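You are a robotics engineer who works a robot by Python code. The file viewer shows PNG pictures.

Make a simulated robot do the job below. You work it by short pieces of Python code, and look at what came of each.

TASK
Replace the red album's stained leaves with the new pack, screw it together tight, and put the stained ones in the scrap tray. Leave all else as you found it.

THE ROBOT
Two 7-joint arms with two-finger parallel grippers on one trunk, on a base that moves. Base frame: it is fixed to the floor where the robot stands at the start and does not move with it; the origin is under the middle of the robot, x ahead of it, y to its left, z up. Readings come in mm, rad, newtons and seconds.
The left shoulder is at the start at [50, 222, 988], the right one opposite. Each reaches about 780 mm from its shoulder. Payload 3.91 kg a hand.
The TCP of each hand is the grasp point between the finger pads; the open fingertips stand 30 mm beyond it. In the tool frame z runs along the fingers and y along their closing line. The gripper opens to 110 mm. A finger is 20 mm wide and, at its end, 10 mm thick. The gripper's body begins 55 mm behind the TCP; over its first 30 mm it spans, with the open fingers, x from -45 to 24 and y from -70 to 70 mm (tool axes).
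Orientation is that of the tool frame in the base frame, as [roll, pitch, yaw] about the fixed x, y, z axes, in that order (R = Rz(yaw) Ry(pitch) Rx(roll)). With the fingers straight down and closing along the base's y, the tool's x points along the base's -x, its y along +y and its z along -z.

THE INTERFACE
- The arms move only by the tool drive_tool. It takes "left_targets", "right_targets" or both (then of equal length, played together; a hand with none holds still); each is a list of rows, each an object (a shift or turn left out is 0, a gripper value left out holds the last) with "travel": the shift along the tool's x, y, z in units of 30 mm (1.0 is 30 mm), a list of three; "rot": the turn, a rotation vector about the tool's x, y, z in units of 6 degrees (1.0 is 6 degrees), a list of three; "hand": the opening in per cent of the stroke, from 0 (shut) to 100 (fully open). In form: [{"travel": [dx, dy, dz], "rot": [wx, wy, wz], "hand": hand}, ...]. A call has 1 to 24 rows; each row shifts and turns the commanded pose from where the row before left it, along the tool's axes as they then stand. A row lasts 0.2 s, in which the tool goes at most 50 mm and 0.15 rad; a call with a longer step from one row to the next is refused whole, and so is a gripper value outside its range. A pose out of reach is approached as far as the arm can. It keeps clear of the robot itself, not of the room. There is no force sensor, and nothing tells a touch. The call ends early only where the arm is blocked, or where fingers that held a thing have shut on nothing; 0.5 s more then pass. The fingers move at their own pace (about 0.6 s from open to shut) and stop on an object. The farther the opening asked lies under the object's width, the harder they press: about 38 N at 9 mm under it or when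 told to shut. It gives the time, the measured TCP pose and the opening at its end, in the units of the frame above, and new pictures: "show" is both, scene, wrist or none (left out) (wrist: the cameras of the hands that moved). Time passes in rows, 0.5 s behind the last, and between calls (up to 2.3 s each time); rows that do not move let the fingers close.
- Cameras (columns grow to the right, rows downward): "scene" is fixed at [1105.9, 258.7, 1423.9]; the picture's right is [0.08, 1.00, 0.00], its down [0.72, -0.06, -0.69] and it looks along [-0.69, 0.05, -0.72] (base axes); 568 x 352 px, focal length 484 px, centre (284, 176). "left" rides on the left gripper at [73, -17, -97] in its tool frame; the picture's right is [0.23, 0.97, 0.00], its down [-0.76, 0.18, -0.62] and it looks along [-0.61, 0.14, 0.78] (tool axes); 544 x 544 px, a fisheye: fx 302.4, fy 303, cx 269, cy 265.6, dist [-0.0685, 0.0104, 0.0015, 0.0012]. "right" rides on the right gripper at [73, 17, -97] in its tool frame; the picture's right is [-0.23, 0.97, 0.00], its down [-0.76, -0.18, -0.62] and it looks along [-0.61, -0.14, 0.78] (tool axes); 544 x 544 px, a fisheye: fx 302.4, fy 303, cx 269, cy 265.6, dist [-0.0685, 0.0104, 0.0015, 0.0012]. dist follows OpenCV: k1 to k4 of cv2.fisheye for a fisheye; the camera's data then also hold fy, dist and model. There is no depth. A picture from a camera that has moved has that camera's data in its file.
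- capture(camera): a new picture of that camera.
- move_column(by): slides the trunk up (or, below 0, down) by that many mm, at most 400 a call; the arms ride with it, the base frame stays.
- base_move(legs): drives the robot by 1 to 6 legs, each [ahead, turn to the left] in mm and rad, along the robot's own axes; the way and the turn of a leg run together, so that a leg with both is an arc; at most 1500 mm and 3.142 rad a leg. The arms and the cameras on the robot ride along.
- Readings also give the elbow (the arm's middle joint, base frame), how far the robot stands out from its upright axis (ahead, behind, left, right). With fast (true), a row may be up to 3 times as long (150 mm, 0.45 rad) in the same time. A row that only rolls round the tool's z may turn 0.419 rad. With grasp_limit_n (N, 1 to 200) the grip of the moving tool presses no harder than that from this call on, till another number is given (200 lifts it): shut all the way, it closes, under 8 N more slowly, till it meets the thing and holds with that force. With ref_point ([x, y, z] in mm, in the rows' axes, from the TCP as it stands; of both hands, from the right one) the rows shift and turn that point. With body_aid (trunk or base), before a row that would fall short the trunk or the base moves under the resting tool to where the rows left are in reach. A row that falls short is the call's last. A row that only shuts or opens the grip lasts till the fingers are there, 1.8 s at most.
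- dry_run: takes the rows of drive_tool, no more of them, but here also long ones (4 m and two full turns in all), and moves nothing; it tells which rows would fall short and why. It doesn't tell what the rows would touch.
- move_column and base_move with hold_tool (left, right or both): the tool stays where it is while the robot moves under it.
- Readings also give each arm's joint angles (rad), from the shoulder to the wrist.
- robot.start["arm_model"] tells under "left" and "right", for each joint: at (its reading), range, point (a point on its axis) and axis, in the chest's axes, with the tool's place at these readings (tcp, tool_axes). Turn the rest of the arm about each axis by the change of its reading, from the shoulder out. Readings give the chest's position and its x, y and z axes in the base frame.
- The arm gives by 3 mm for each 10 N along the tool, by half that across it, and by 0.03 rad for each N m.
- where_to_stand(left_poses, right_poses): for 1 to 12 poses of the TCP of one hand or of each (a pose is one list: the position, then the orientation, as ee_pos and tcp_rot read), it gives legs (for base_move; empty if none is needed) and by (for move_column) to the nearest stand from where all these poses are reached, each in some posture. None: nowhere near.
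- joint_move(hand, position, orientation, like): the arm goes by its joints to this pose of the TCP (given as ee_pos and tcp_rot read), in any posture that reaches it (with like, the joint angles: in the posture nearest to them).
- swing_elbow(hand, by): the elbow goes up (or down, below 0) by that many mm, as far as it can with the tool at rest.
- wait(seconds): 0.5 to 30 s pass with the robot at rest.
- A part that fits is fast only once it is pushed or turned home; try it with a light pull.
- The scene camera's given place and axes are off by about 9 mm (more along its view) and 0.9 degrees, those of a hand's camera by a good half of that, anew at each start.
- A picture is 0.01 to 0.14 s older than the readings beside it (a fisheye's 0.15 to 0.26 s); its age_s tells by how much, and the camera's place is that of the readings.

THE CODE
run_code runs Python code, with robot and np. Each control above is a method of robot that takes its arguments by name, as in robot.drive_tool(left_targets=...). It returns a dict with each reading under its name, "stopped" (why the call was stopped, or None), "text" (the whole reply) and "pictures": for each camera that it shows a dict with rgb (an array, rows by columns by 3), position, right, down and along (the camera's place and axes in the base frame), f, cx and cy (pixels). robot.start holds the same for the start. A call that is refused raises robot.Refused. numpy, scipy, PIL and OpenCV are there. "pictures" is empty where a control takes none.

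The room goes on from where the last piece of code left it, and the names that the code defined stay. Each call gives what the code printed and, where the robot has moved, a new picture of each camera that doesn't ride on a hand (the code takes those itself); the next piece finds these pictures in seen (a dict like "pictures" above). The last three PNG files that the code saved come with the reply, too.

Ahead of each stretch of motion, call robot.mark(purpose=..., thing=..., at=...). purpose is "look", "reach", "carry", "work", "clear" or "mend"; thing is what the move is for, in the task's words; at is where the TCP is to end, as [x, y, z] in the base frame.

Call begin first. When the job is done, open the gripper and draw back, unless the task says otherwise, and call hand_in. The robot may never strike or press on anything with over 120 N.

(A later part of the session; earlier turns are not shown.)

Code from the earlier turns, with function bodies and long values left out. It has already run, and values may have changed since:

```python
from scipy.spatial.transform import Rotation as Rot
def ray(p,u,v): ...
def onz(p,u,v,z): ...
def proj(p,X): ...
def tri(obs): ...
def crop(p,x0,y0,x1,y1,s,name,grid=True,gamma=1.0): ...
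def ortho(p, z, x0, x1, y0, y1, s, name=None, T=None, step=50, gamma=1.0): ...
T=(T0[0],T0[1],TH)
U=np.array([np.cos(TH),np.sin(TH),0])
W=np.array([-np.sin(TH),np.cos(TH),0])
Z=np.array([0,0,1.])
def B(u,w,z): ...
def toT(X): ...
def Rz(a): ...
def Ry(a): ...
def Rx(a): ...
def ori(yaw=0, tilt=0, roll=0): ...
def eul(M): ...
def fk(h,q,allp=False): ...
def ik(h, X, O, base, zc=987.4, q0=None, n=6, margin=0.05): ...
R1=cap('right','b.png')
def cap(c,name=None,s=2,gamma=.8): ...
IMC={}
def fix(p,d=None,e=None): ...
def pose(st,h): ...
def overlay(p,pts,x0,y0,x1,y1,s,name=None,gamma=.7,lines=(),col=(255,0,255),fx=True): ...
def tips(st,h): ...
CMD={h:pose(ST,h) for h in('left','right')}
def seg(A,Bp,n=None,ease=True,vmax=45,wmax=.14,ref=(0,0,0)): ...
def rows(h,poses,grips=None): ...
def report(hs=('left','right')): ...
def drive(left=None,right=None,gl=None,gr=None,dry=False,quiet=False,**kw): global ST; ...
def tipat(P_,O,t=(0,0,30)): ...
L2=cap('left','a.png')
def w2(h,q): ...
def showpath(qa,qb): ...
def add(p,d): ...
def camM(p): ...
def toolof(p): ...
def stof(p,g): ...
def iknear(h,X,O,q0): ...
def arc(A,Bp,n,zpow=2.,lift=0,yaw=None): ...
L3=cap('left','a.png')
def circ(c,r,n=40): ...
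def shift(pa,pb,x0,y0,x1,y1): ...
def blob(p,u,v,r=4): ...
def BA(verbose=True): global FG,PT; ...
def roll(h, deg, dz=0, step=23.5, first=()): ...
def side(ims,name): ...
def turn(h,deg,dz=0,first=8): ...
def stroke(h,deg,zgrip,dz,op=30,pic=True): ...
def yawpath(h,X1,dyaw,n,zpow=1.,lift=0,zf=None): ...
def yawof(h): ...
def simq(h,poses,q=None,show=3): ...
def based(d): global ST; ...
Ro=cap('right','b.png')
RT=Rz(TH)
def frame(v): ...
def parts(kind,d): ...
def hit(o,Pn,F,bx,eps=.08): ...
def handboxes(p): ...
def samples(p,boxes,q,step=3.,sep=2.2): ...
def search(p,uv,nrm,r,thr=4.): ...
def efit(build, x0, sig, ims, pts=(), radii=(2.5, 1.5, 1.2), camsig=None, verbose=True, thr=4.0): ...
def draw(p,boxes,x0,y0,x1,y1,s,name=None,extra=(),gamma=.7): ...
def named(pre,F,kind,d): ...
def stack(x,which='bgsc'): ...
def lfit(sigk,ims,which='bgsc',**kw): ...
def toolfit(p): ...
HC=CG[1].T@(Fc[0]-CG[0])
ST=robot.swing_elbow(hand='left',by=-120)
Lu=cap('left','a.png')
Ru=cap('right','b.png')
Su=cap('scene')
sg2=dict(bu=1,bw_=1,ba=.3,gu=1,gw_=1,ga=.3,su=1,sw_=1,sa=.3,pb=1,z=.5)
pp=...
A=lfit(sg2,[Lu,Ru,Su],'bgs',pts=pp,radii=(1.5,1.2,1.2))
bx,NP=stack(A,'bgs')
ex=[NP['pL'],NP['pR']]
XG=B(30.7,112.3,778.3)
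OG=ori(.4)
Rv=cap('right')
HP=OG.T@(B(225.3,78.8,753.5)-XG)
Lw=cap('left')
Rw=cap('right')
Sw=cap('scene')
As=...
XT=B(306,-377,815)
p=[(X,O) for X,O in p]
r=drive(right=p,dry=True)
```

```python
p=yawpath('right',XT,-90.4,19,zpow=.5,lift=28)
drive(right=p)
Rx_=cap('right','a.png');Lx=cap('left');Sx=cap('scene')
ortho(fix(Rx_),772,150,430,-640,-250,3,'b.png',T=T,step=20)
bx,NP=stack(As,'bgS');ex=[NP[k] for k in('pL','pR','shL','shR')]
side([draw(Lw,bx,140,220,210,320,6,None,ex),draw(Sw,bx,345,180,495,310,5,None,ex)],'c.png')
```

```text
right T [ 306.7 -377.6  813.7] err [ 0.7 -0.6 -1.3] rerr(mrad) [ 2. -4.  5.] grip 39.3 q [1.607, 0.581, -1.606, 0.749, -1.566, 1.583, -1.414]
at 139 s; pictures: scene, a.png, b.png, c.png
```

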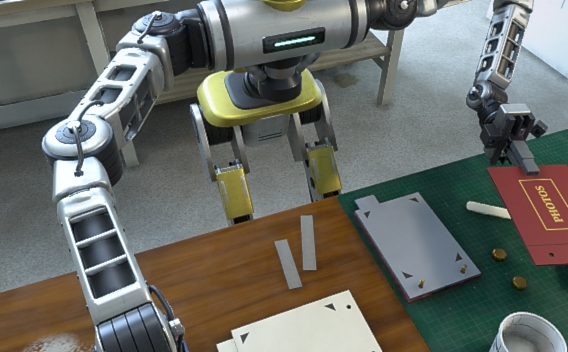

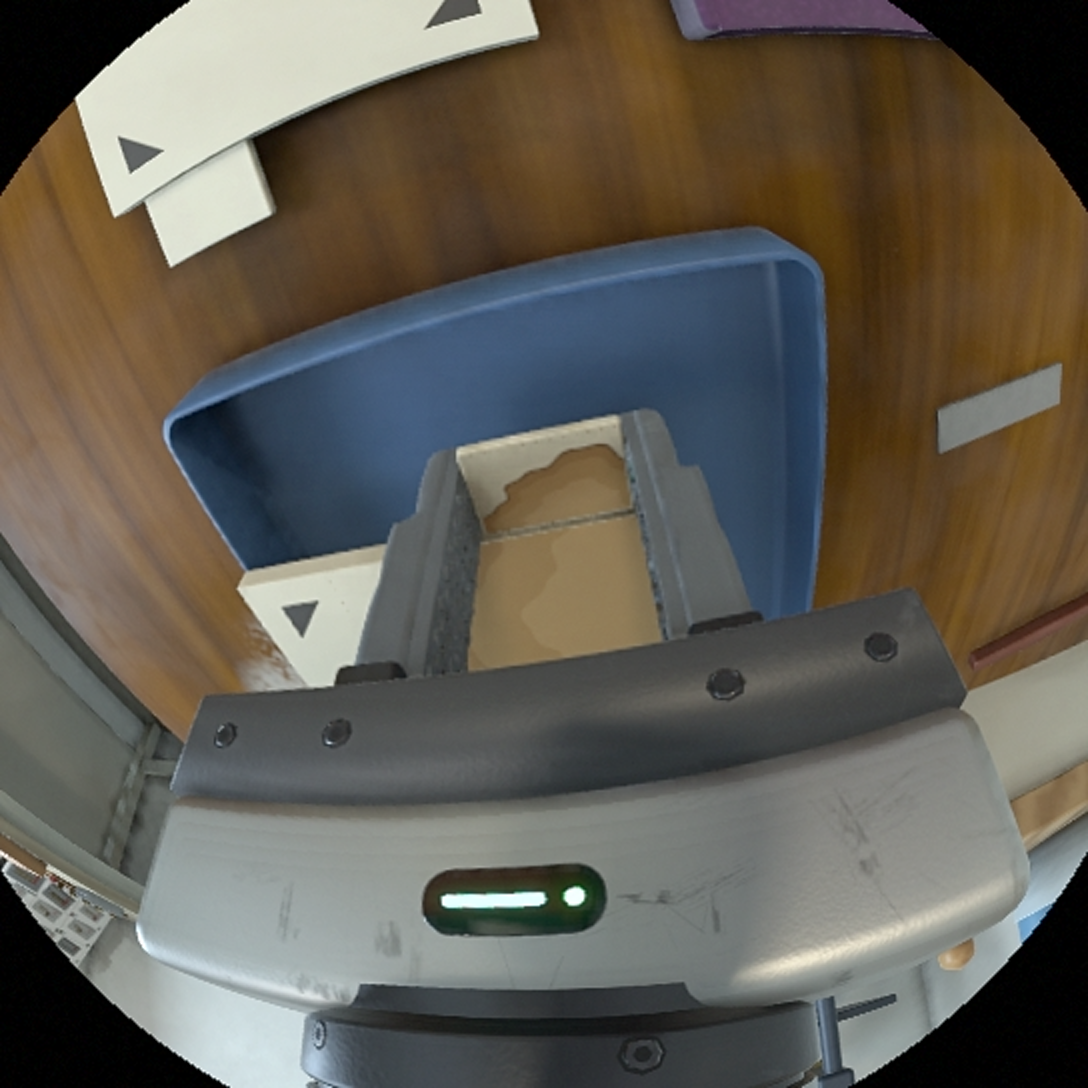

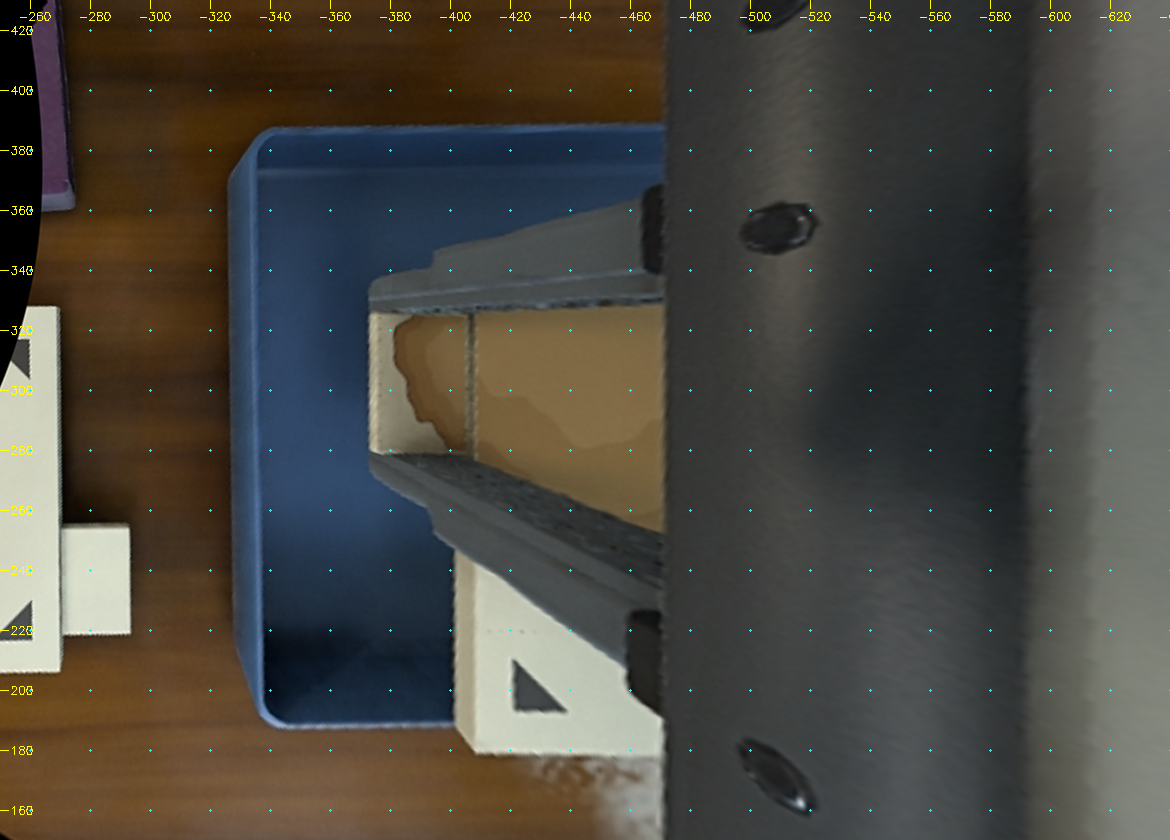

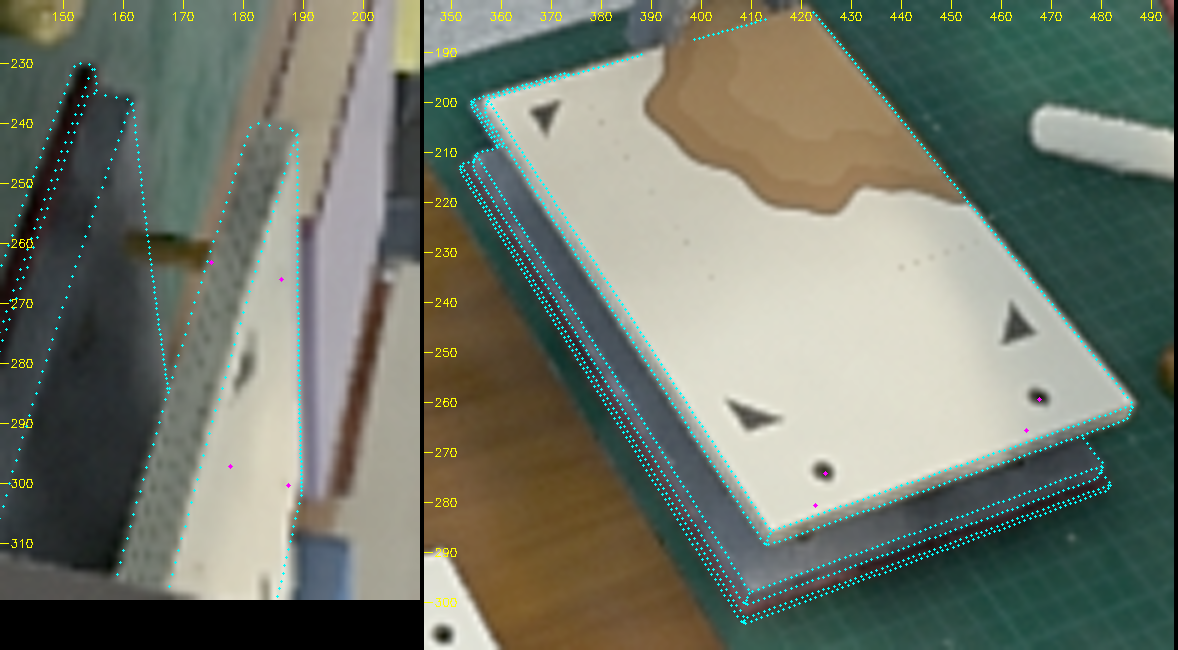

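```python
OT=ori(-90,-.7)
drive(right=seg(CMD['right'],(B(309,-375,776),OT),n=5))
Ry_=cap('right')
robot.mark(purpose='clear',thing="stained leaves",at=list(B(309,-375,815)))
drive(right=[CMD['right'],(B(309,-375,786),OT),(B(308,-373,812),ori(-90))],gr=54,quiet=True)
Rz_=cap('right','a.png')
robot.mark(purpose='reach',thing="new pack",at=list(B(227,-283,800)))
drive(right=[(B(*v),ori(-90)) for v in((298,-362,826),(275,-335,828),(248,-305,822),(231,-287,810),(227,-283,800))])
Raa=cap('right','b.png');Saa=cap('scene')
```

```text
right T [ 309.7 -374.1  774.7] err [ 0.7  0.9 -1.3] rerr(mrad) [2. 2. 0.] grip 39.3 q [1.531, 0.557, -1.592, 0.686, -1.545, 1.517, -1.449]
right T [ 228.6 -283.2  799.2] err [ 1.6 -0.2 -0.8] rerr(mrad) [ 5. -4.  0.] grip 54.3 q [1.604, 0.763, -1.63, 1.424, -1.539, 1.534, -0.916]
at 143 s; pictures: scene, a.png, b.png
```

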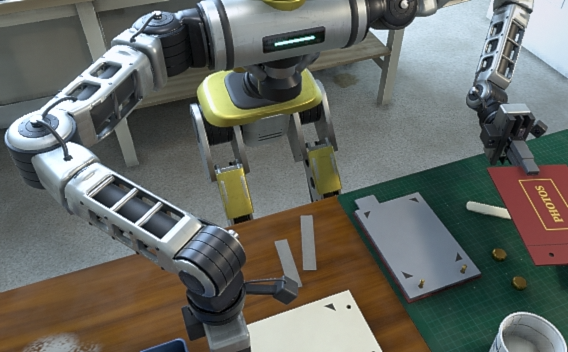

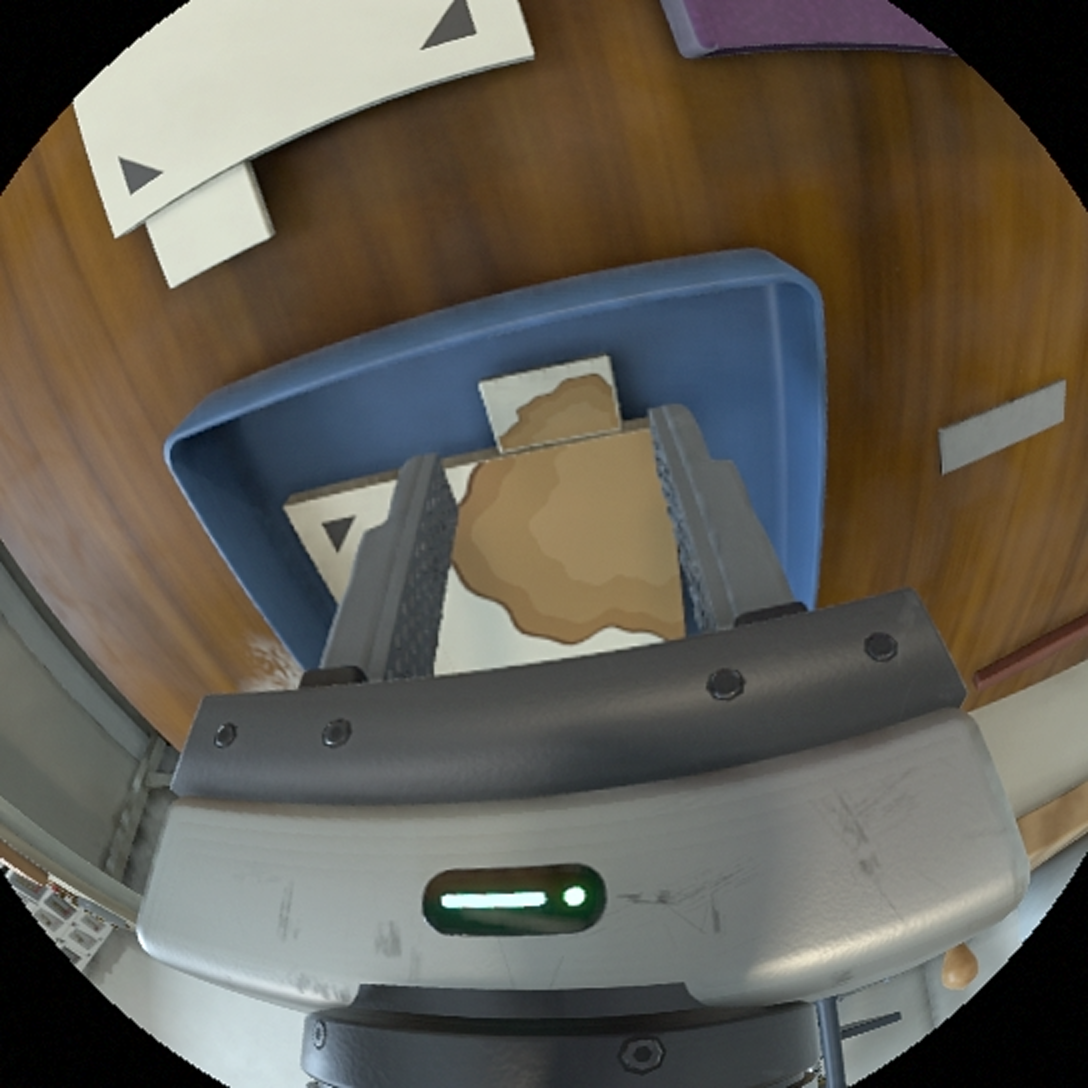

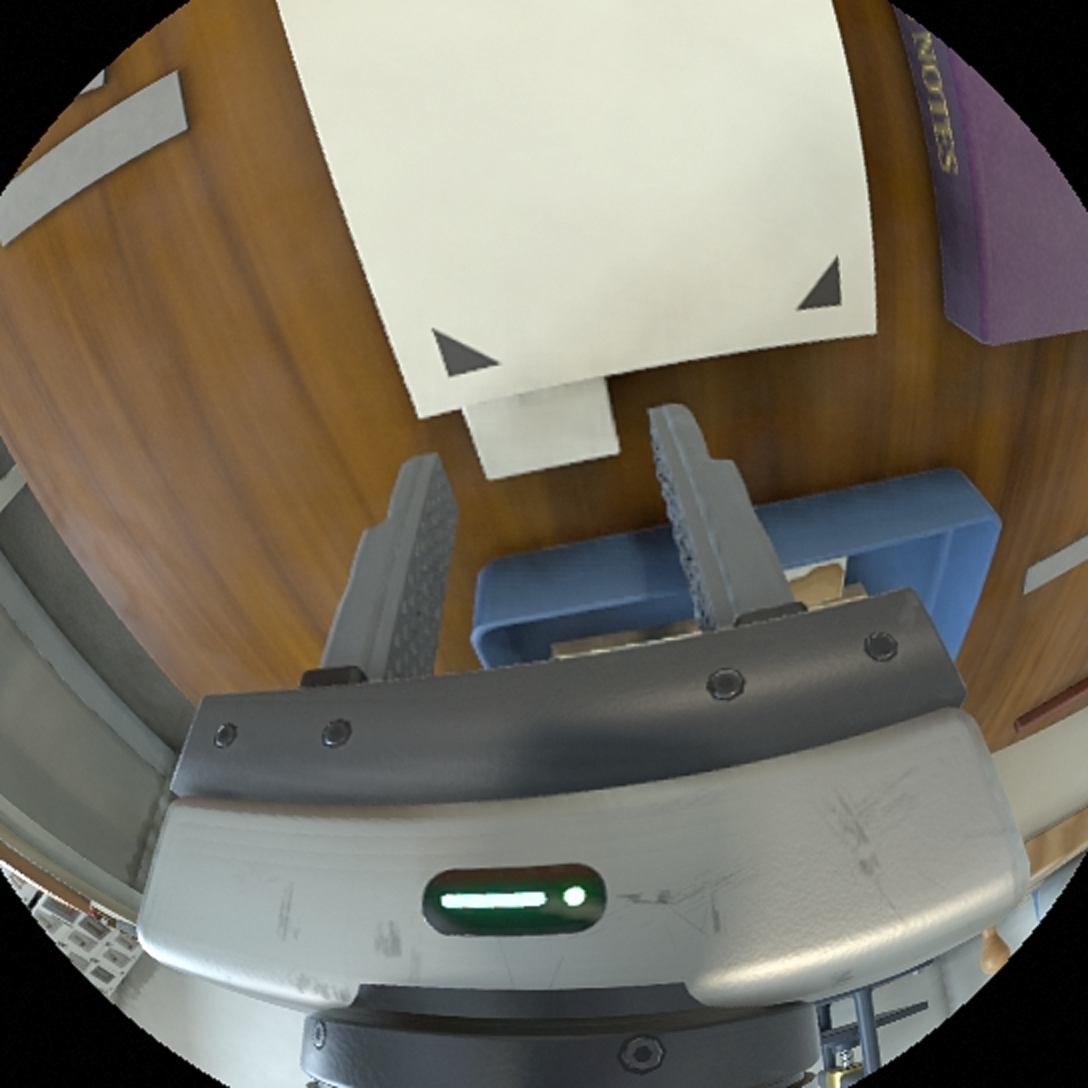

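```python
def newp(x):
    F=frame([x['n'+k] for k in('u','w_','z','a','p','r')]);return [(F,b_) for b_ in parts('L',x)],named('n',F,'L',x)
def dark(p,u,v,r=4):
    u0,v0=int(round(u)),int(round(v));a=p['rgb'][v0-r:v0+r+1,u0-r:u0+r+1].astype(float).mean(2);a=np.percentile(a,70)-a;a=np.clip(a-.2*a.max(),0,None)
    yy,xx=np.mgrid[-r:r+1,-r:r+1];return (u0+(a*xx).sum()/a.sum(),v0+(a*yy).sum()/a.sum())
A.update(nu=260.2,nw_=-87.9,nz=749.8,na=90.1,np=0.,nr=0.,pb=13.)
pp=[(Raa,'nFL',208.7,209.3),(Raa,'nFR',438,166.5),(Raa,'nt2',244,239.8),(Raa,'nt1',308.3,228),(Rz_,'nFL',56.5,118.5),(Rz_,'nFR',267,28),(Saa,'nhL')+dark(Saa,348.3,306.4),(R1,'nhL')+dark(R1,229,243.8),(R1,'nhR')+dark(R1,247.2,289),(L2,'nhL')+dark(L2,501.2,253.3),(L2,'nhR')+dark(L2,537.3,189.6),(L3,'nhL')+dark(L3,526.5,223,5)]
An=efit(newp,A,dict(nu=2,nw_=2,nz=1,na=1,np=.2,nr=.2,pf=1,pb=1,pw=.5,pt=.5,tl=.5,t0=.5,t1=.5),[Raa,Rz_,Saa,R1,L2,L3,Ro],pp,radii=(1.5,1.2,1.2),camsig={L2['id']:5})
bx,NP=newp(An);Fn=bx[0][0];tabc=Fn[0]+Fn[1]@[-An['pf']-13.3,(An['t0']+An['t1'])/2,An['tz1']]
X,O=toolfit(Raa);print('tab',toT(tabc),'tool vis',toT(X),(RT.T@Rot.from_matrix(O@CMD['right'][1].T).as_rotvec()*1e3).round(1))
draw(Raa,bx,130,60,460,260,3,'a.png');
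```

```text
80 right 149 med 0.18; 79 right 91 med 0.1; 81 scene 50 med 0.08; 4 right 140 med 0.17; 6 left 131 med 0.07; 9 left 84 med 0.06; 52 right 179 med 0.08; nFL [ 0.3 -0.4] nFR [-0.3 -0. ] nt2 [-0.5  0.5] nt1 [ 1.1 -1.4] nFL [0.5 0. ] nFR [-0.1 -0.6] nhL [ 0.1 -0.1] nhL [0.2 0.2] nhR [0.1 0.1] nhL [ 0.1 -0. ] nhR [ 0.1 -0. ] nhL [ 0.3 -0.1] 
{'nu': (259.88, 0.33), 'nw_': (-87.25, 0.41), 'nz': (750.4, 0.5), 'na': (90.43, 0.1), 'np': (-0.0, 0.11), 'nr': (-0.03, 0.11), 'pf': (180.96, 0.53), 'pb': (13.18, 0.37), 'pw': (67.09, 0.17), 'pt': (7.55, 0.12), 'tl': (26.14, 0.14), 't0': (15.16, 0.14), 't1': (54.76, 0.21)}
80 right [ 1.1 -0.3  1.4] [-1.1 -0.8 -1.2]
79 right [ 0.2  1.1 -1.4] [ 0.8 -2.5  1.8]
81 scene [ 0. -0. -0.] [-0. -0.  0.]
4 right [0.1 0.1 0.1] [ 0.5  0.2 -2. ]
6 left [1.  2.2 0.8] [ 3.9  5.2 17.4]
9 left [-1.2  0.7  0.3] [-0.1  3.2 -2.4]
52 right [-0.6  0.2 -0.1] [ 0.7 -0.6  0.3]
tab [ 226.4 -281.8  756. ] tool vis [ 227.6 -283.5  800.8] [ 5.3 -2.3 -2.1]
at 143 s; pictures: a.png
```

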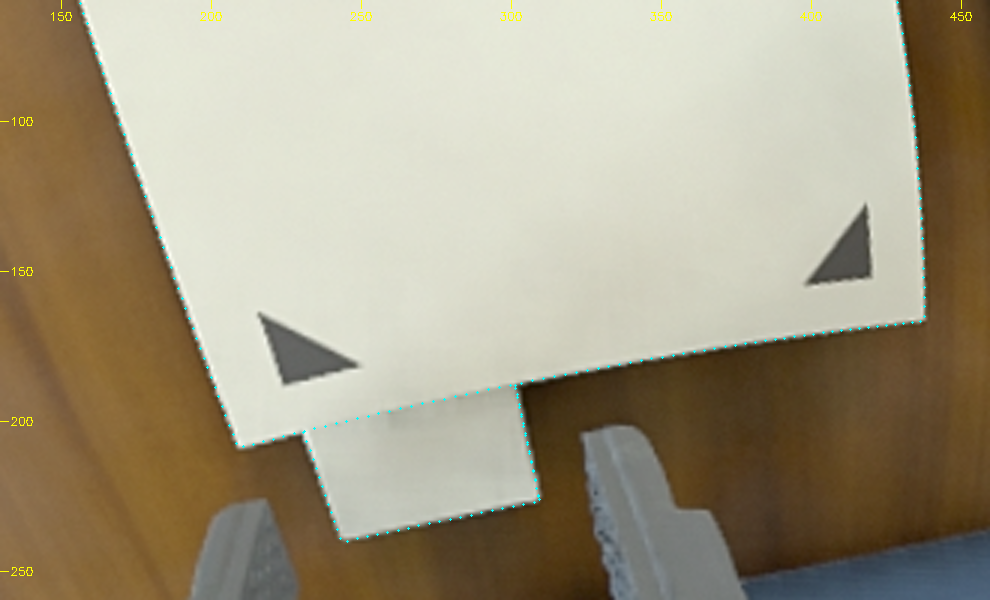

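```python
A.update(pf=181.,pb=13.,pw=67.,tl=26.,t0=15.,t1=55.,pt=8.05,tz0=2.5,tz1=5.5,cf=184.,cb=16.,cw=70.,ct=3.5)
XN=B(225.6,-281.6,775.7);ON=ori(90.5,0,180)
robot.mark(purpose='reach',thing="new pack",at=list(XN))
drive(right=[(B(226,-282,790),ON),(B(225.6,-281.6,780),ON),(XN,ON),(XN,ON),(XN,ON)],gr=[50,50,50,50,0])
HN=ON.T@(Fn[0]-(XN+.8*U));print(HN)
Rab=cap('right')
robot.mark(purpose='carry',thing="new pack",at=list(B(31,112,803)))
drive(right=[(XN+dz*Z,ori(90.5,min(.8,dz*.1),180)) for dz in(3,10,20,30)])
Rac=cap('right')
print(shift(Rab,Rac,255,190,300,235))
side([overlay(p,[],150,100,500,300,1.7) for p in(Rab,Rac)],'b.png')
```

```text
right T [ 225.3 -282.7  773.7] err [-0.3 -1.1 -2. ] rerr(mrad) [ 7. -0.  1.] grip 39.5 q [1.559, 0.764, -1.642, 1.431, -1.566, 1.487, -0.918]
[194.04671957  35.17248382  25.30009569]
right T [ 225.8 -281.9  804.2] err [ 0.2 -0.3 -1.5] rerr(mrad) [1. 2. 3.] grip 39.5 q [1.606, 0.77, -1.614, 1.433, -1.531, 1.545, -0.923]
(array([-0.11,  0.07]), 0.997)
at 146 s; pictures: scene, b.png
```

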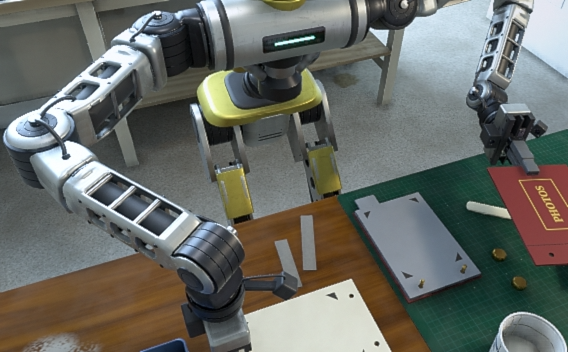

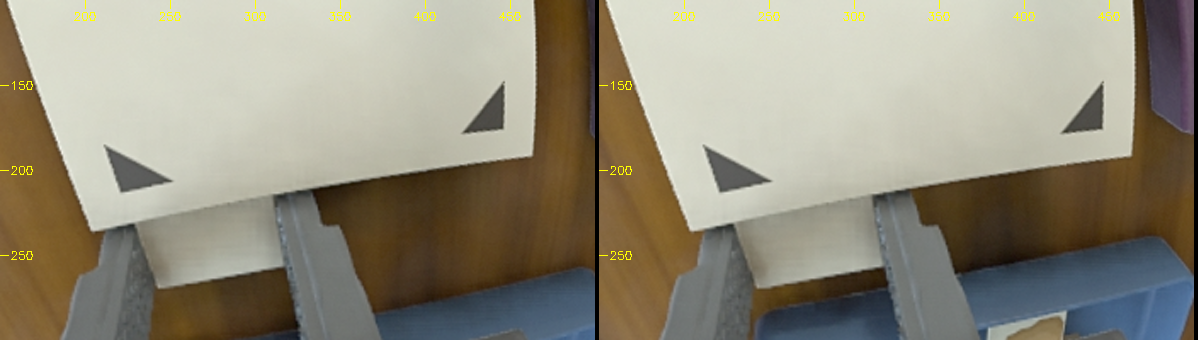

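```python
def avgcap(c,n=4):
    p=cap(c);a=p['rgb'].astype(float)
    for i in range(n-1): a+=robot.capture(camera=c)['pictures'][c]['rgb']
    p['rgb']=np.round(a/n).astype(np.uint8);p['g']=[a[...,k]/n for k in range(3)];return p
Lb0=avgcap('left');Sb0=avgcap('scene')
OP=ori(.6,.8,180);XP=tipat(B(224.6,78.8,779),OP,HN)[0]
p=yawpath('right',XP,.6-90.5,17,lift=18)
r=drive(right=p,dry=True);assert 'every row' in r['text']
drive(right=p+[p[-1]])
Lb1=avgcap('left');Sb1=avgcap('scene');Rb1=cap('right','c.png')
bx,NP=stack(A,'bg');ex=[NP['pL'],NP['pR']];IMC[Lb0['id']]=IMC[Lu['id']].copy()
side([draw(Lb0,bx,120,200,200,320,7,None,ex),overlay(Lb1,[],120,200,200,320,7)],'a.png')
side([draw(Sb0,bx,400,240,495,310,7,None,ex),overlay(Sb1,[],400,240,495,310,7)],'b.png')
print(shift(Lb0,Lb1,130,160,180,230))
```

```text
every row is in reach
right T [ 30.  112.8 801.9] err [0.1 0.9 0.3] rerr(mrad) [8. 0. 1.] grip 39.5 q [1.667, -0.192, -1.651, 1.532, -1.487, 1.471, 1.698]
(array([ 0.29, -0.04]), 0.94)
at 150 s; pictures: scene, c.png, a.png, b.png
```

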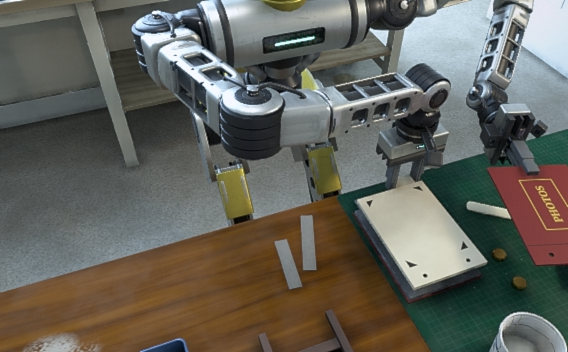

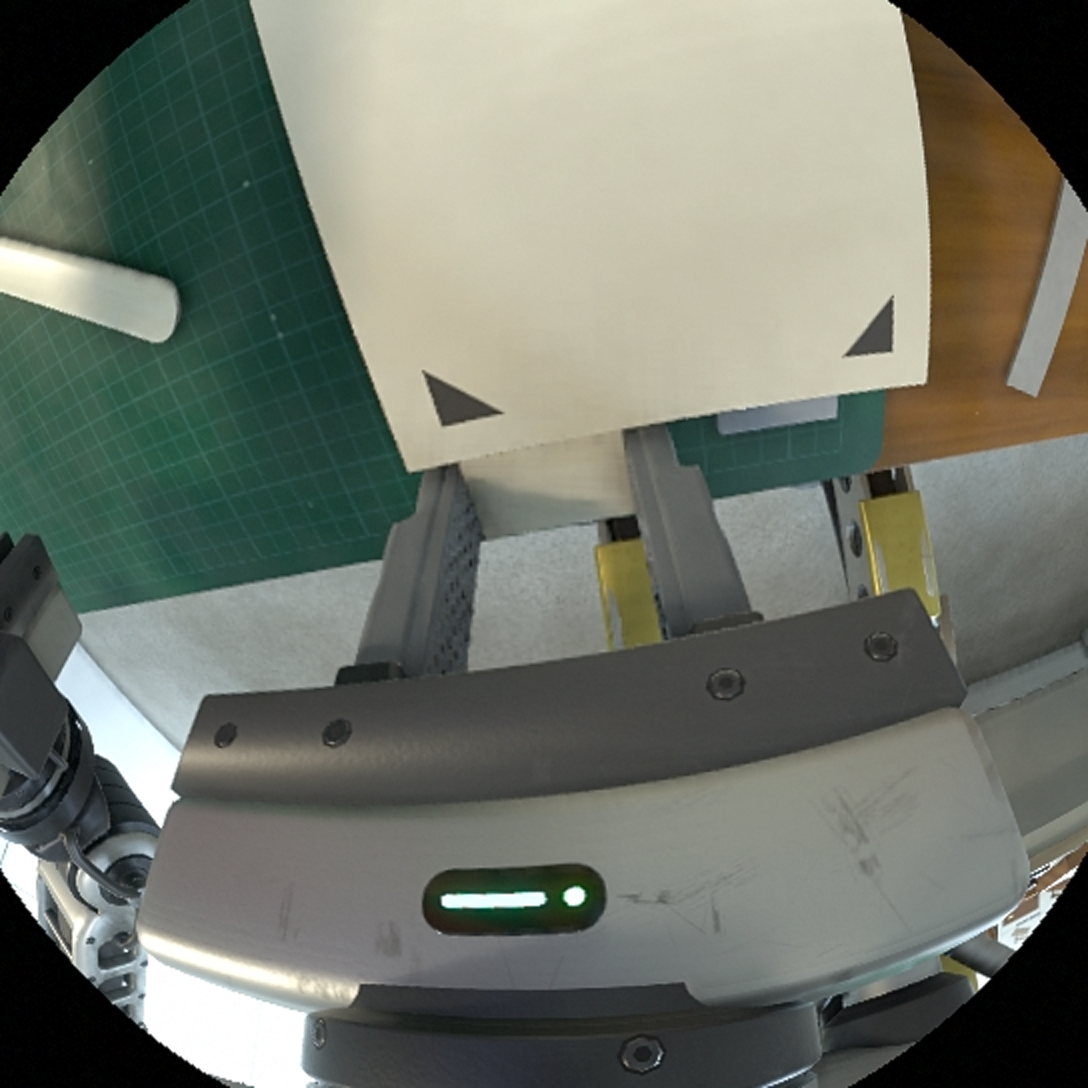

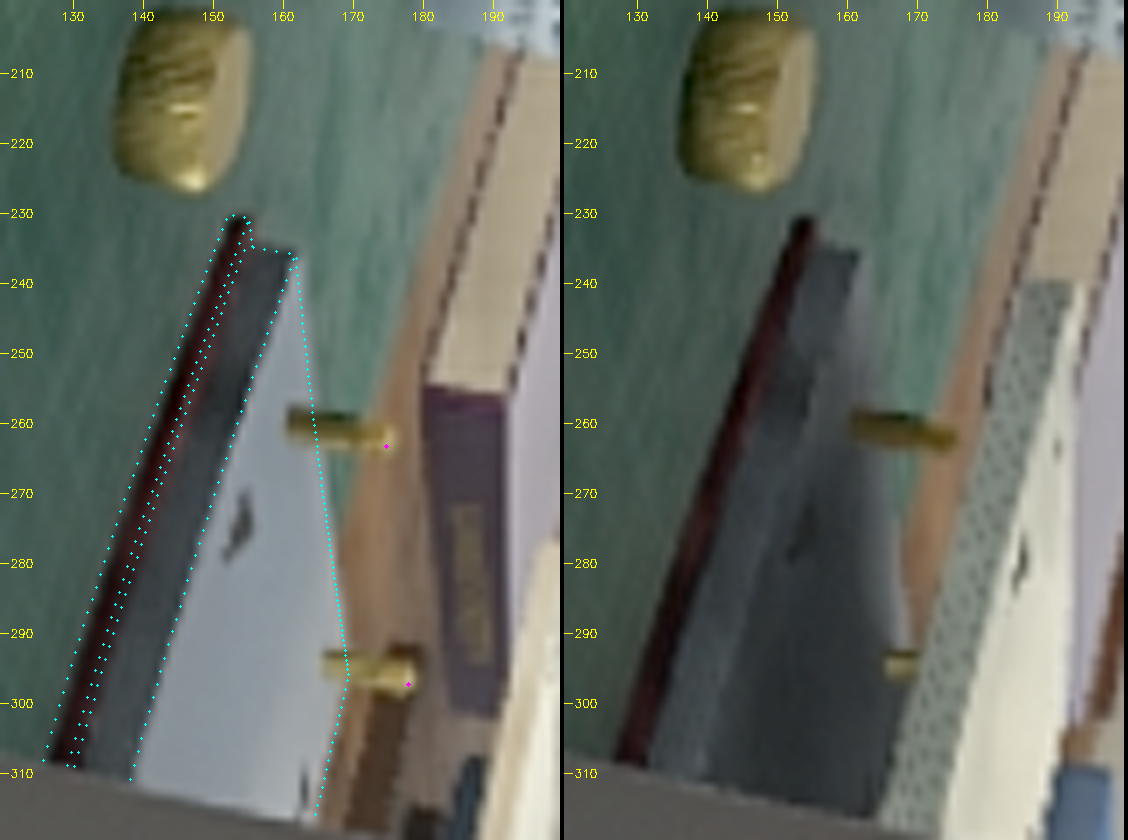

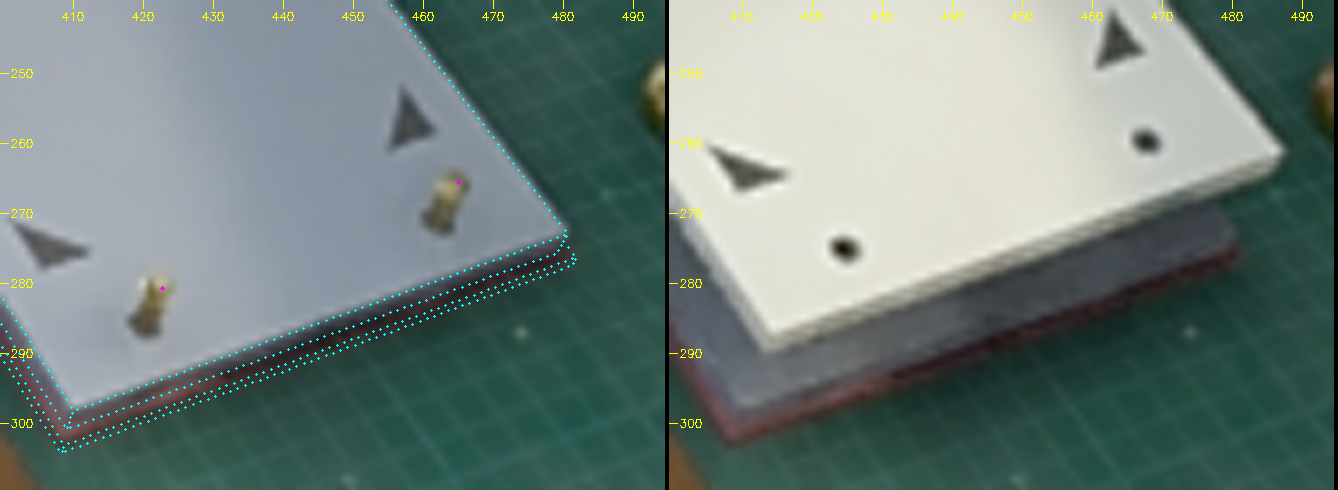

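```python
def stack2(which):
    def f(x):
        bx,NP=stack(x,which);F=frame([x['bu'],x['bw_'],x['z'],x['ba']])
        NP['qL']=F[0]+F[1]@[0,40,x['ct']+x['pt']];NP['qR']=F[0]+F[1]@[0,-40,x['ct']+x['pt']];return bx,NP
    return f
pp=[(Lb0,'qL',161,259.8),(Lb0,'pL',175.3,262.2),(Lb0,'qR',166,294.3),(Lb0,'pR',178.3,296.2),(Sb0,'qL',462.3,271),(Sb0,'pL',465,265.6),(Sb0,'qR',420.3,285.7),(Sb0,'pR',422.6,280.4)]
A=efit(stack2('bg'),A,dict(bu=1,bw_=1,ba=.3,gu=1,gw_=1,ga=.3,z=.3,ph=1),[Lb0,Sb0],pp,radii=(1.5,1.2,1.2))
IMC[Lb1['id']]=IMC[Lb0['id']].copy()
A.update(su=224.6,sw_=78.8,sz=779.,sp=.8,sr=0.)
pp=[(Sb1,'shL')+dark(Sb1,467.5,259.7),(Sb1,'shR')+dark(Sb1,424.6,275),(Lb1,'sBL',193.3,240.3),(Lb1,'sBL0',185.7,239.2),(Lb1,'gBL',162,235.8),(Lb1,'pL',175.3,262.3),(Lb1,'qL',161,260),(Rb1,'sFL',204,236),(Rb1,'sFR',463.5,191)]
for n,u,v in (('m3',123,92),('m1',137,158.5),('m2',140,168)): pp.append((Rb1,n)+blob(Rb1,u,v,3))
pp+=[(Rb1,'k2',503.3,191.5),(Rb1,'k1',517,197.5)]
def withPT(f): return lambda x:(lambda r:(r[0],{**{k:v for k,v in PT.items() if k[0] in'mk'},**r[1]}))(f(x))
As=efit(withPT(stack2('bgS')),A,dict(su=2,sw_=2,sz=3,sa=1,sp=1,sr=1),[Lb1,Rb1,Sb1],pp,radii=(1.5,1.2,1.2))
bx,NP=stack2('bgS')(As);print('hole-post',toT(NP['shL0'])-toT(NP['pL']),toT(NP['shR0'])-toT(NP['pR']))
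ex=[NP[k] for k in('pL','pR','shL','shR')]
side([draw(Lb1,bx,120,220,210,320,6,None,ex),draw(Sb1,bx,345,170,495,310,5,None,ex)],'c.png')
```

```text
84 left 98 med 0.08; 85 scene 90 med 0.05; qL [-0.1 -0. ] pL [-0.   0.2] qR [ 0.2 -0.2] pR [-0.1  0.3] qL [-0.2  0.2] pL [-0.1 -0.1] qR [0.1 0.4] pR [0.  0.1] 
{'bu': (224.85, 0.37), 'bw_': (78.7, 0.4), 'ba': (0.51, 0.23), 'gu': (225.02, 0.37), 'gw_': (78.9, 0.35), 'ga': (0.44, 0.17), 'z': (742.06, 0.27), 'ph': (28.22, 0.38)}
84 left [-1.  -0.  -0.7] [-1.1  1.3 -2.5]
85 scene [ 0. -0. -0.] [-0. -0. -0.]
86 left 165 med 0.18; 88 right 136 med 0.19; 87 scene 206 med 0.08; shL [0.2 0.1] shR [ 0.1 -0. ] sBL [-0.2  0.1] sBL0 [-0.1 -0.2] gBL [ 0.3 -0.7] pL [-0.   0.5] qL [-0.1  0.2] sFL [-0.3  0.3] sFR [-0.5  0. ] m3 [-0.1  0.1] m1 [0.2 0.2] m2 [0.3 0. ] k2 [-0.6 -0.1] k1 [0.7 0.7] 
{'su': (225.22, 0.13), 'sw_': (78.67, 0.18), 'sz': (778.34, 0.18), 'sa': (0.29, 0.08), 'sp': (0.44, 0.09), 'sr': (0.62, 0.11)}
86 left [-0.7 -0.  -0.3] [ 1.2  0.4 -2.2]
88 right [ 0.5 -0.2 -0.4] [-0.4 -0.4 -0.1]
87 scene [-0. -0. -0.] [-0.  0.  0.]
hole-post [0.5 0.  8.5] [0.2 0.  7.6]
at 150 s; pictures: c.png
```

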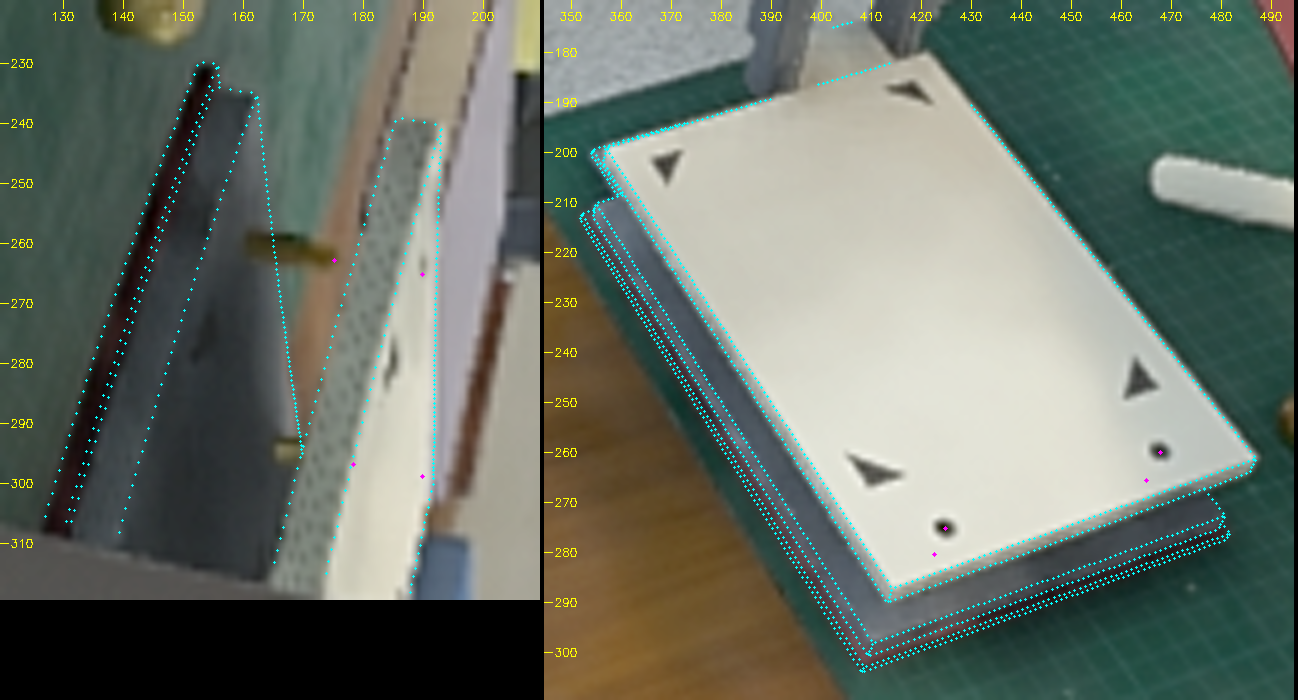

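```python
def dR(a=0,p=0,r=0): return RT@Rz(np.radians(a))@Ry(-np.radians(p))@Rx(np.radians(r))@RT.T
OP2=dR(.15,-.35,-.5)@OP
robot.mark(purpose='carry',thing="new pack onto the posts",at=list(tipat(B(224.3,78.8,754.3),OP2,HN)[0]))
drive(right=[tipat(B(224.3,78.8,z),OP2,HN) for z in(776,773,771,769,767,765)])
Lb2=avgcap('left',2);Sb2=avgcap('scene',2);Rb2=cap('right')
side([overlay(Lb2,[],120,220,210,320,6),overlay(Sb2,[],400,240,495,310,7)],'a.png')
A.update(su=224.9,sw_=78.7,sz=764.3,sa=.45,sp=.1,sr=0.1);IMC[Lb2['id']]=IMC[Lb1['id']].copy()
pp=[(Lb2,'gBL',162,235.3),(Rb2,'sFL',204,236),(Rb2,'sFR',463.5,191)]
As=efit(withPT(stack2('bgS')),A,dict(su=2,sw_=2,sz=3,sa=1,sp=1,sr=1),[Lb2,Rb2,Sb2],pp,radii=(2,1.5,1.2))
```

```text
right T [ 29.8 110.5 788.5] err [ 0.2 -1.2  0. ] rerr(mrad) [ 5. -2. -1.] grip 39.5 q [1.644, -0.197, -1.676, 1.522, -1.501, 1.457, 1.693]
89 left 105 med 0.2; 91 right 136 med 0.13; 90 scene 122 med 0.24; gBL [0.1 0.3] sFL [-0.3  0. ] sFR [-0.5  0.1] 
{'su': (224.5, 0.34), 'sw_': (78.76, 0.26), 'sz': (764.33, 0.26), 'sa': (0.41, 0.13), 'sp': (-0.0, 0.15), 'sr': (0.06, 0.16)}
89 left [-0.4 -0.1 -0.2] [ 0.7  0.5 -1. ]
91 right [ 0.5  0.9 -0.7] [ 2.6  1.  -0.1]
90 scene [-0. -0.  0.] [-0.  0.  0.]
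at 151 s; pictures: scene, a.png
```

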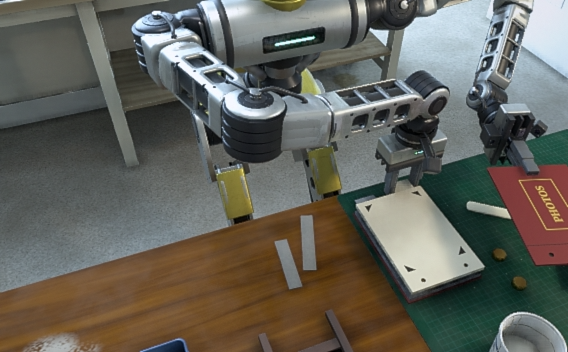

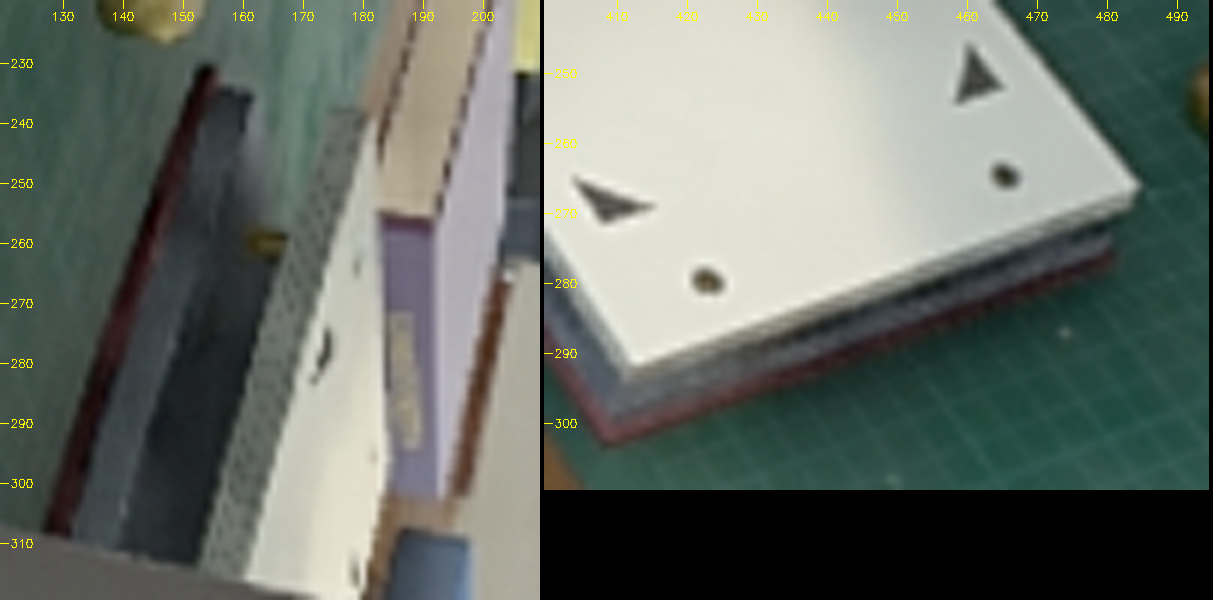

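```python
drive(right=[tipat(B(224.5,78.8,z),OP2,HN) for z in(761,757,755,754)])
robot.mark(purpose='clear',thing="new pack",at=list(B(28,110,835)))
X,O=CMD['right']
drive(right=[(X,O),(X+6*Z-U,O),(X+25*Z-2*U,O),(B(28,110,822),ori(8,0,180)),(B(28,105,835),ori(16,0,180))],gr=52)
Lb3=cap('left');Sb3=cap('scene');Rb3=cap('right','b.png')
side([overlay(Lb3,[],120,220,210,320,6),overlay(Sb3,[],340,170,495,310,5)],'a.png')
```

```text
right T [ 30.8 112.6 777.3] err [ 1.   0.9 -0.2] rerr(mrad) [ 5. -0. -0.] grip 39.5 q [1.627, -0.199, -1.696, 1.518, -1.517, 1.44, 1.693]
right T [ 27.8 104.2 836.4] err [-0.2 -0.8  1.4] rerr(mrad) [ 6. -4. -1.] grip 52.3 q [1.712, -0.164, -1.581, 1.555, -1.435, 1.536, 1.431]
at 154 s; pictures: scene, b.png, a.png
```

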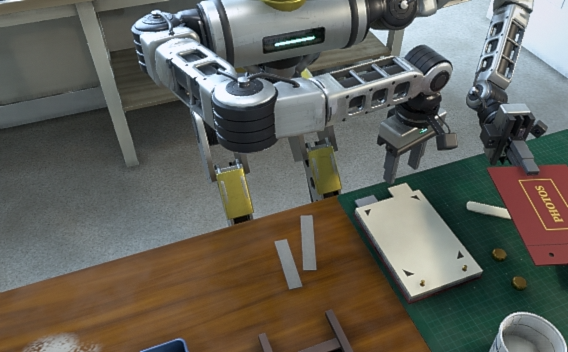

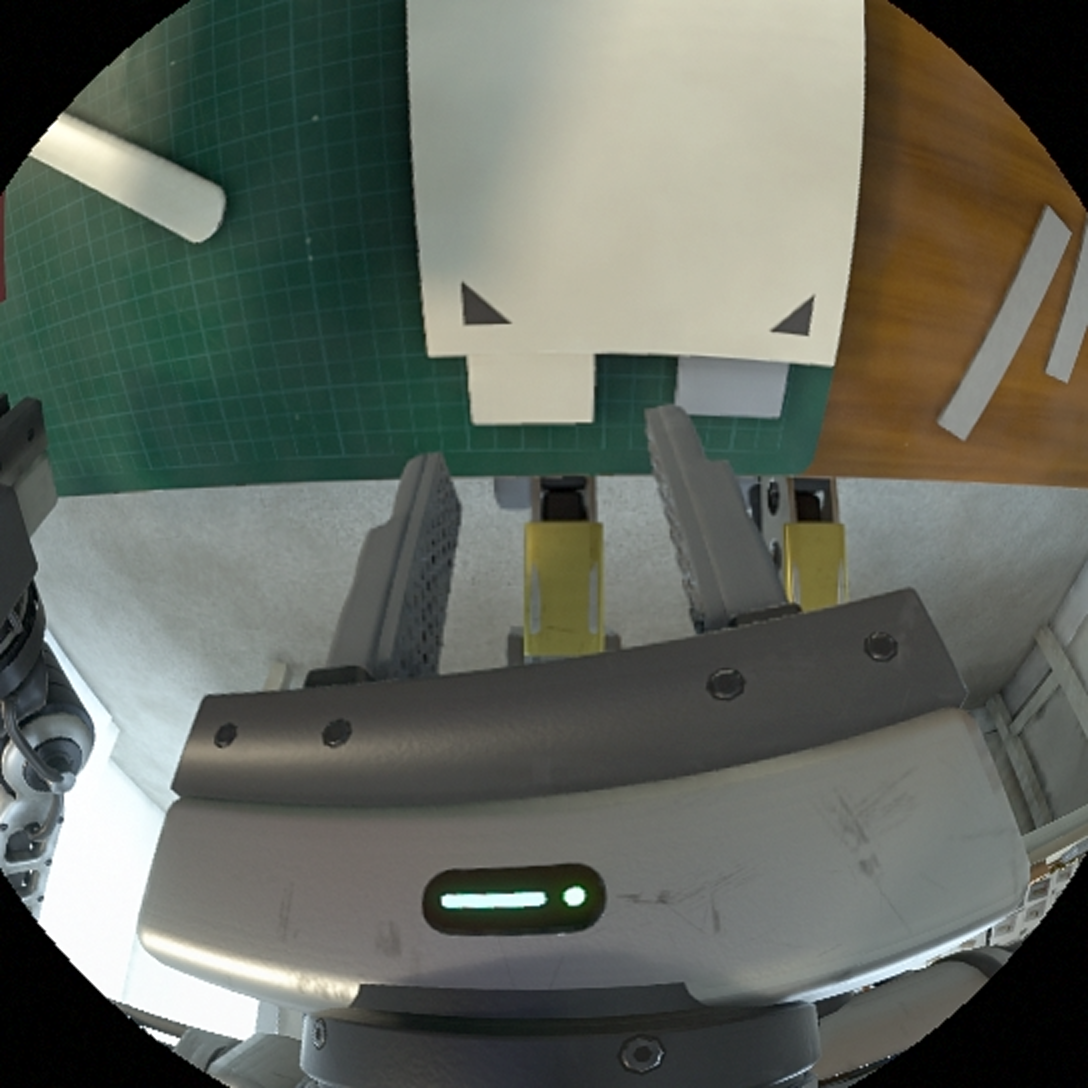

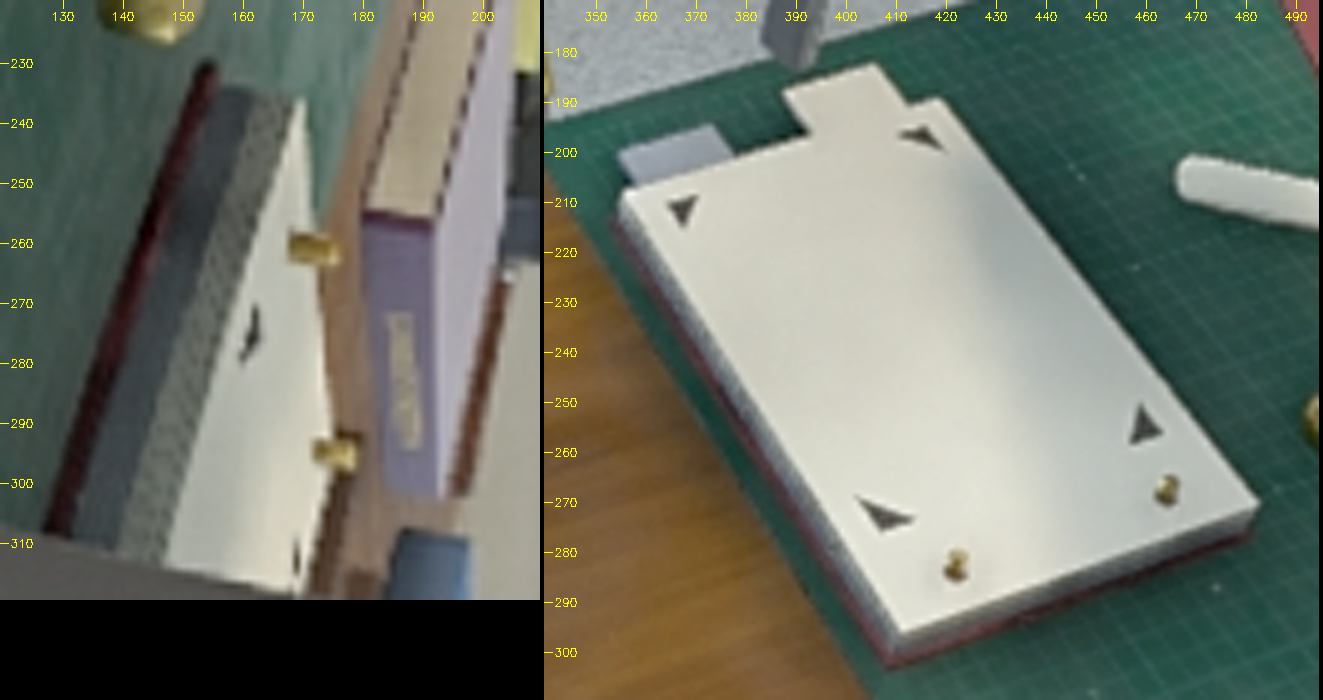

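```python
def based(d):
    global ST
    s0=ST;r=robot.base_move(legs=[[d,0]]);ST=r;print(r['stopped'])
    hd=lambda s:np.arctan2(s['chest axes'][0][1],s['chest axes'][0][0])
    M=Rz(hd(r)-hd(s0));ks=['left_ee_pos','right_ee_pos','chest position','left_elbow','right_elbow']
    t=np.array([np.array(r[k])-M@np.array(s0[k]) for k in ks]);print((t@RT).round(1).tolist());t=np.average(t,0,weights=[2,2,1,1,1]);t[2]=0
    for h in CMD:
        X,O=CMD[h];CMD[h]=(M@X+t,M@O)
    report()
OC2=ori(.55,86.5,90);TC=tipat(B(224.4,78.6,780),OC2,HC)
robot.mark(purpose='carry',thing="red album's cover onto the posts",at=list(TC[0]))
based(-165)
n=24;X0=CMD['right'][0];X1=B(105,-90,835);PR=[]
for s in np.arange(1,n+1)/n:
    e=min(1,s*1.5);e=e*e*(3-2*e);PR.append((X0+(X1-X0)*np.array([e,e,e]),ori(35,28*s,199*(1-s))))
print(np.abs(ori(35,0,199)-CMD['right'][1]).max())
PL=[CMD['left']]*10+arc(CMD['left'],TC,13,zpow=2.5)+[TC]
simq('right',PR,show=8);simq('left',PL,show=4)
print(max(np.linalg.norm(r['rot'])*np.radians(6) for r in rows('right',PR)))
r=drive(PL,PR,dry=True)
```

```text
None
[[-163.5, 0.6, 0.9], [-164.4, 1.6, -0.9], [-163.9, 1.7, 0.5], [-166.4, -2.3, -0.3], [-162.4, 6.2, -0.8]]
left T [-44.3 290.7 850.4] err [1.6 1.  0.4] rerr(mrad) [ 1. -2. -1.] grip 3.1 q [0.469, 1.733, -1.187, 2.316, -1.278, -0.747, 1.005]
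right T [-136.6  105.7  835.5] err [-0.6 -0.7  0.5] rerr(mrad) [ 6. -4. -1.] grip 52.3 q [1.712, -0.164, -1.581, 1.553, -1.435, 1.536, 1.429]
1.1102230246251565e-16
0 [ 1.71 -0.15 -1.58  1.56 -1.45  1.53  1.28] 0.0 elbow [-117. -186. 1031.] wrist [-137.  102. 1025.]
8 [ 1.67  0.24 -1.6   1.56 -1.59  1.43 -0.26] 0.0 elbow [-114. -304. 1021.] wrist [ -21.  -30. 1022.]
16 [ 1.64  0.42 -1.6   1.4  -1.64  1.26 -1.75] 0.0 elbow [-127. -354. 1009.] wrist [  52. -127. 1014.]
23 [ 1.64  0.5  -1.63  1.53 -1.72  1.1  -2.68] 0.0 elbow [-136. -376. 1008.] wrist [  32. -141. 1003.]
0 [ 0.47  1.73 -1.19  2.32 -1.27 -0.75  1.  ] 0.0 elbow [-408.  492. 1021.] wrist [-228.  345.  850.]
4 [ 0.47  1.73 -1.19  2.32 -1.27 -0.75  1.  ] 0.0 elbow [-408.  492. 1021.] wrist [-228.  345.  850.]
8 [ 0.47  1.73 -1.19  2.32 -1.27 -0.75  1.  ] 0.0 elbow [-408.  492. 1021.] wrist [-228.  345.  850.]
12 [ 0.5   1.57 -1.14  2.38 -0.95 -0.78  0.61] 0.0 elbow [-385.  492.  979.] wrist [-216.  296.  851.]
16 [ 0.6   1.14 -1.17  2.37 -0.63 -1.05  0.08] 0.0 elbow [-314.  456.  879.] wrist [-191.  198.  844.]
20 [ 0.64  0.73 -1.24  2.17 -0.65 -1.28 -0.1 ] 0.0 elbow [-256.  378.  808.] wrist [-165.  105.  818.]
23 [ 0.64  0.61 -1.26  2.08 -0.69 -1.33 -0.11] 0.0 elbow [-245.  350.  792.] wrist [-156.   76.  805.]
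0.14613990127789966
every row is in reach
at 155 s; pictures: scene
```

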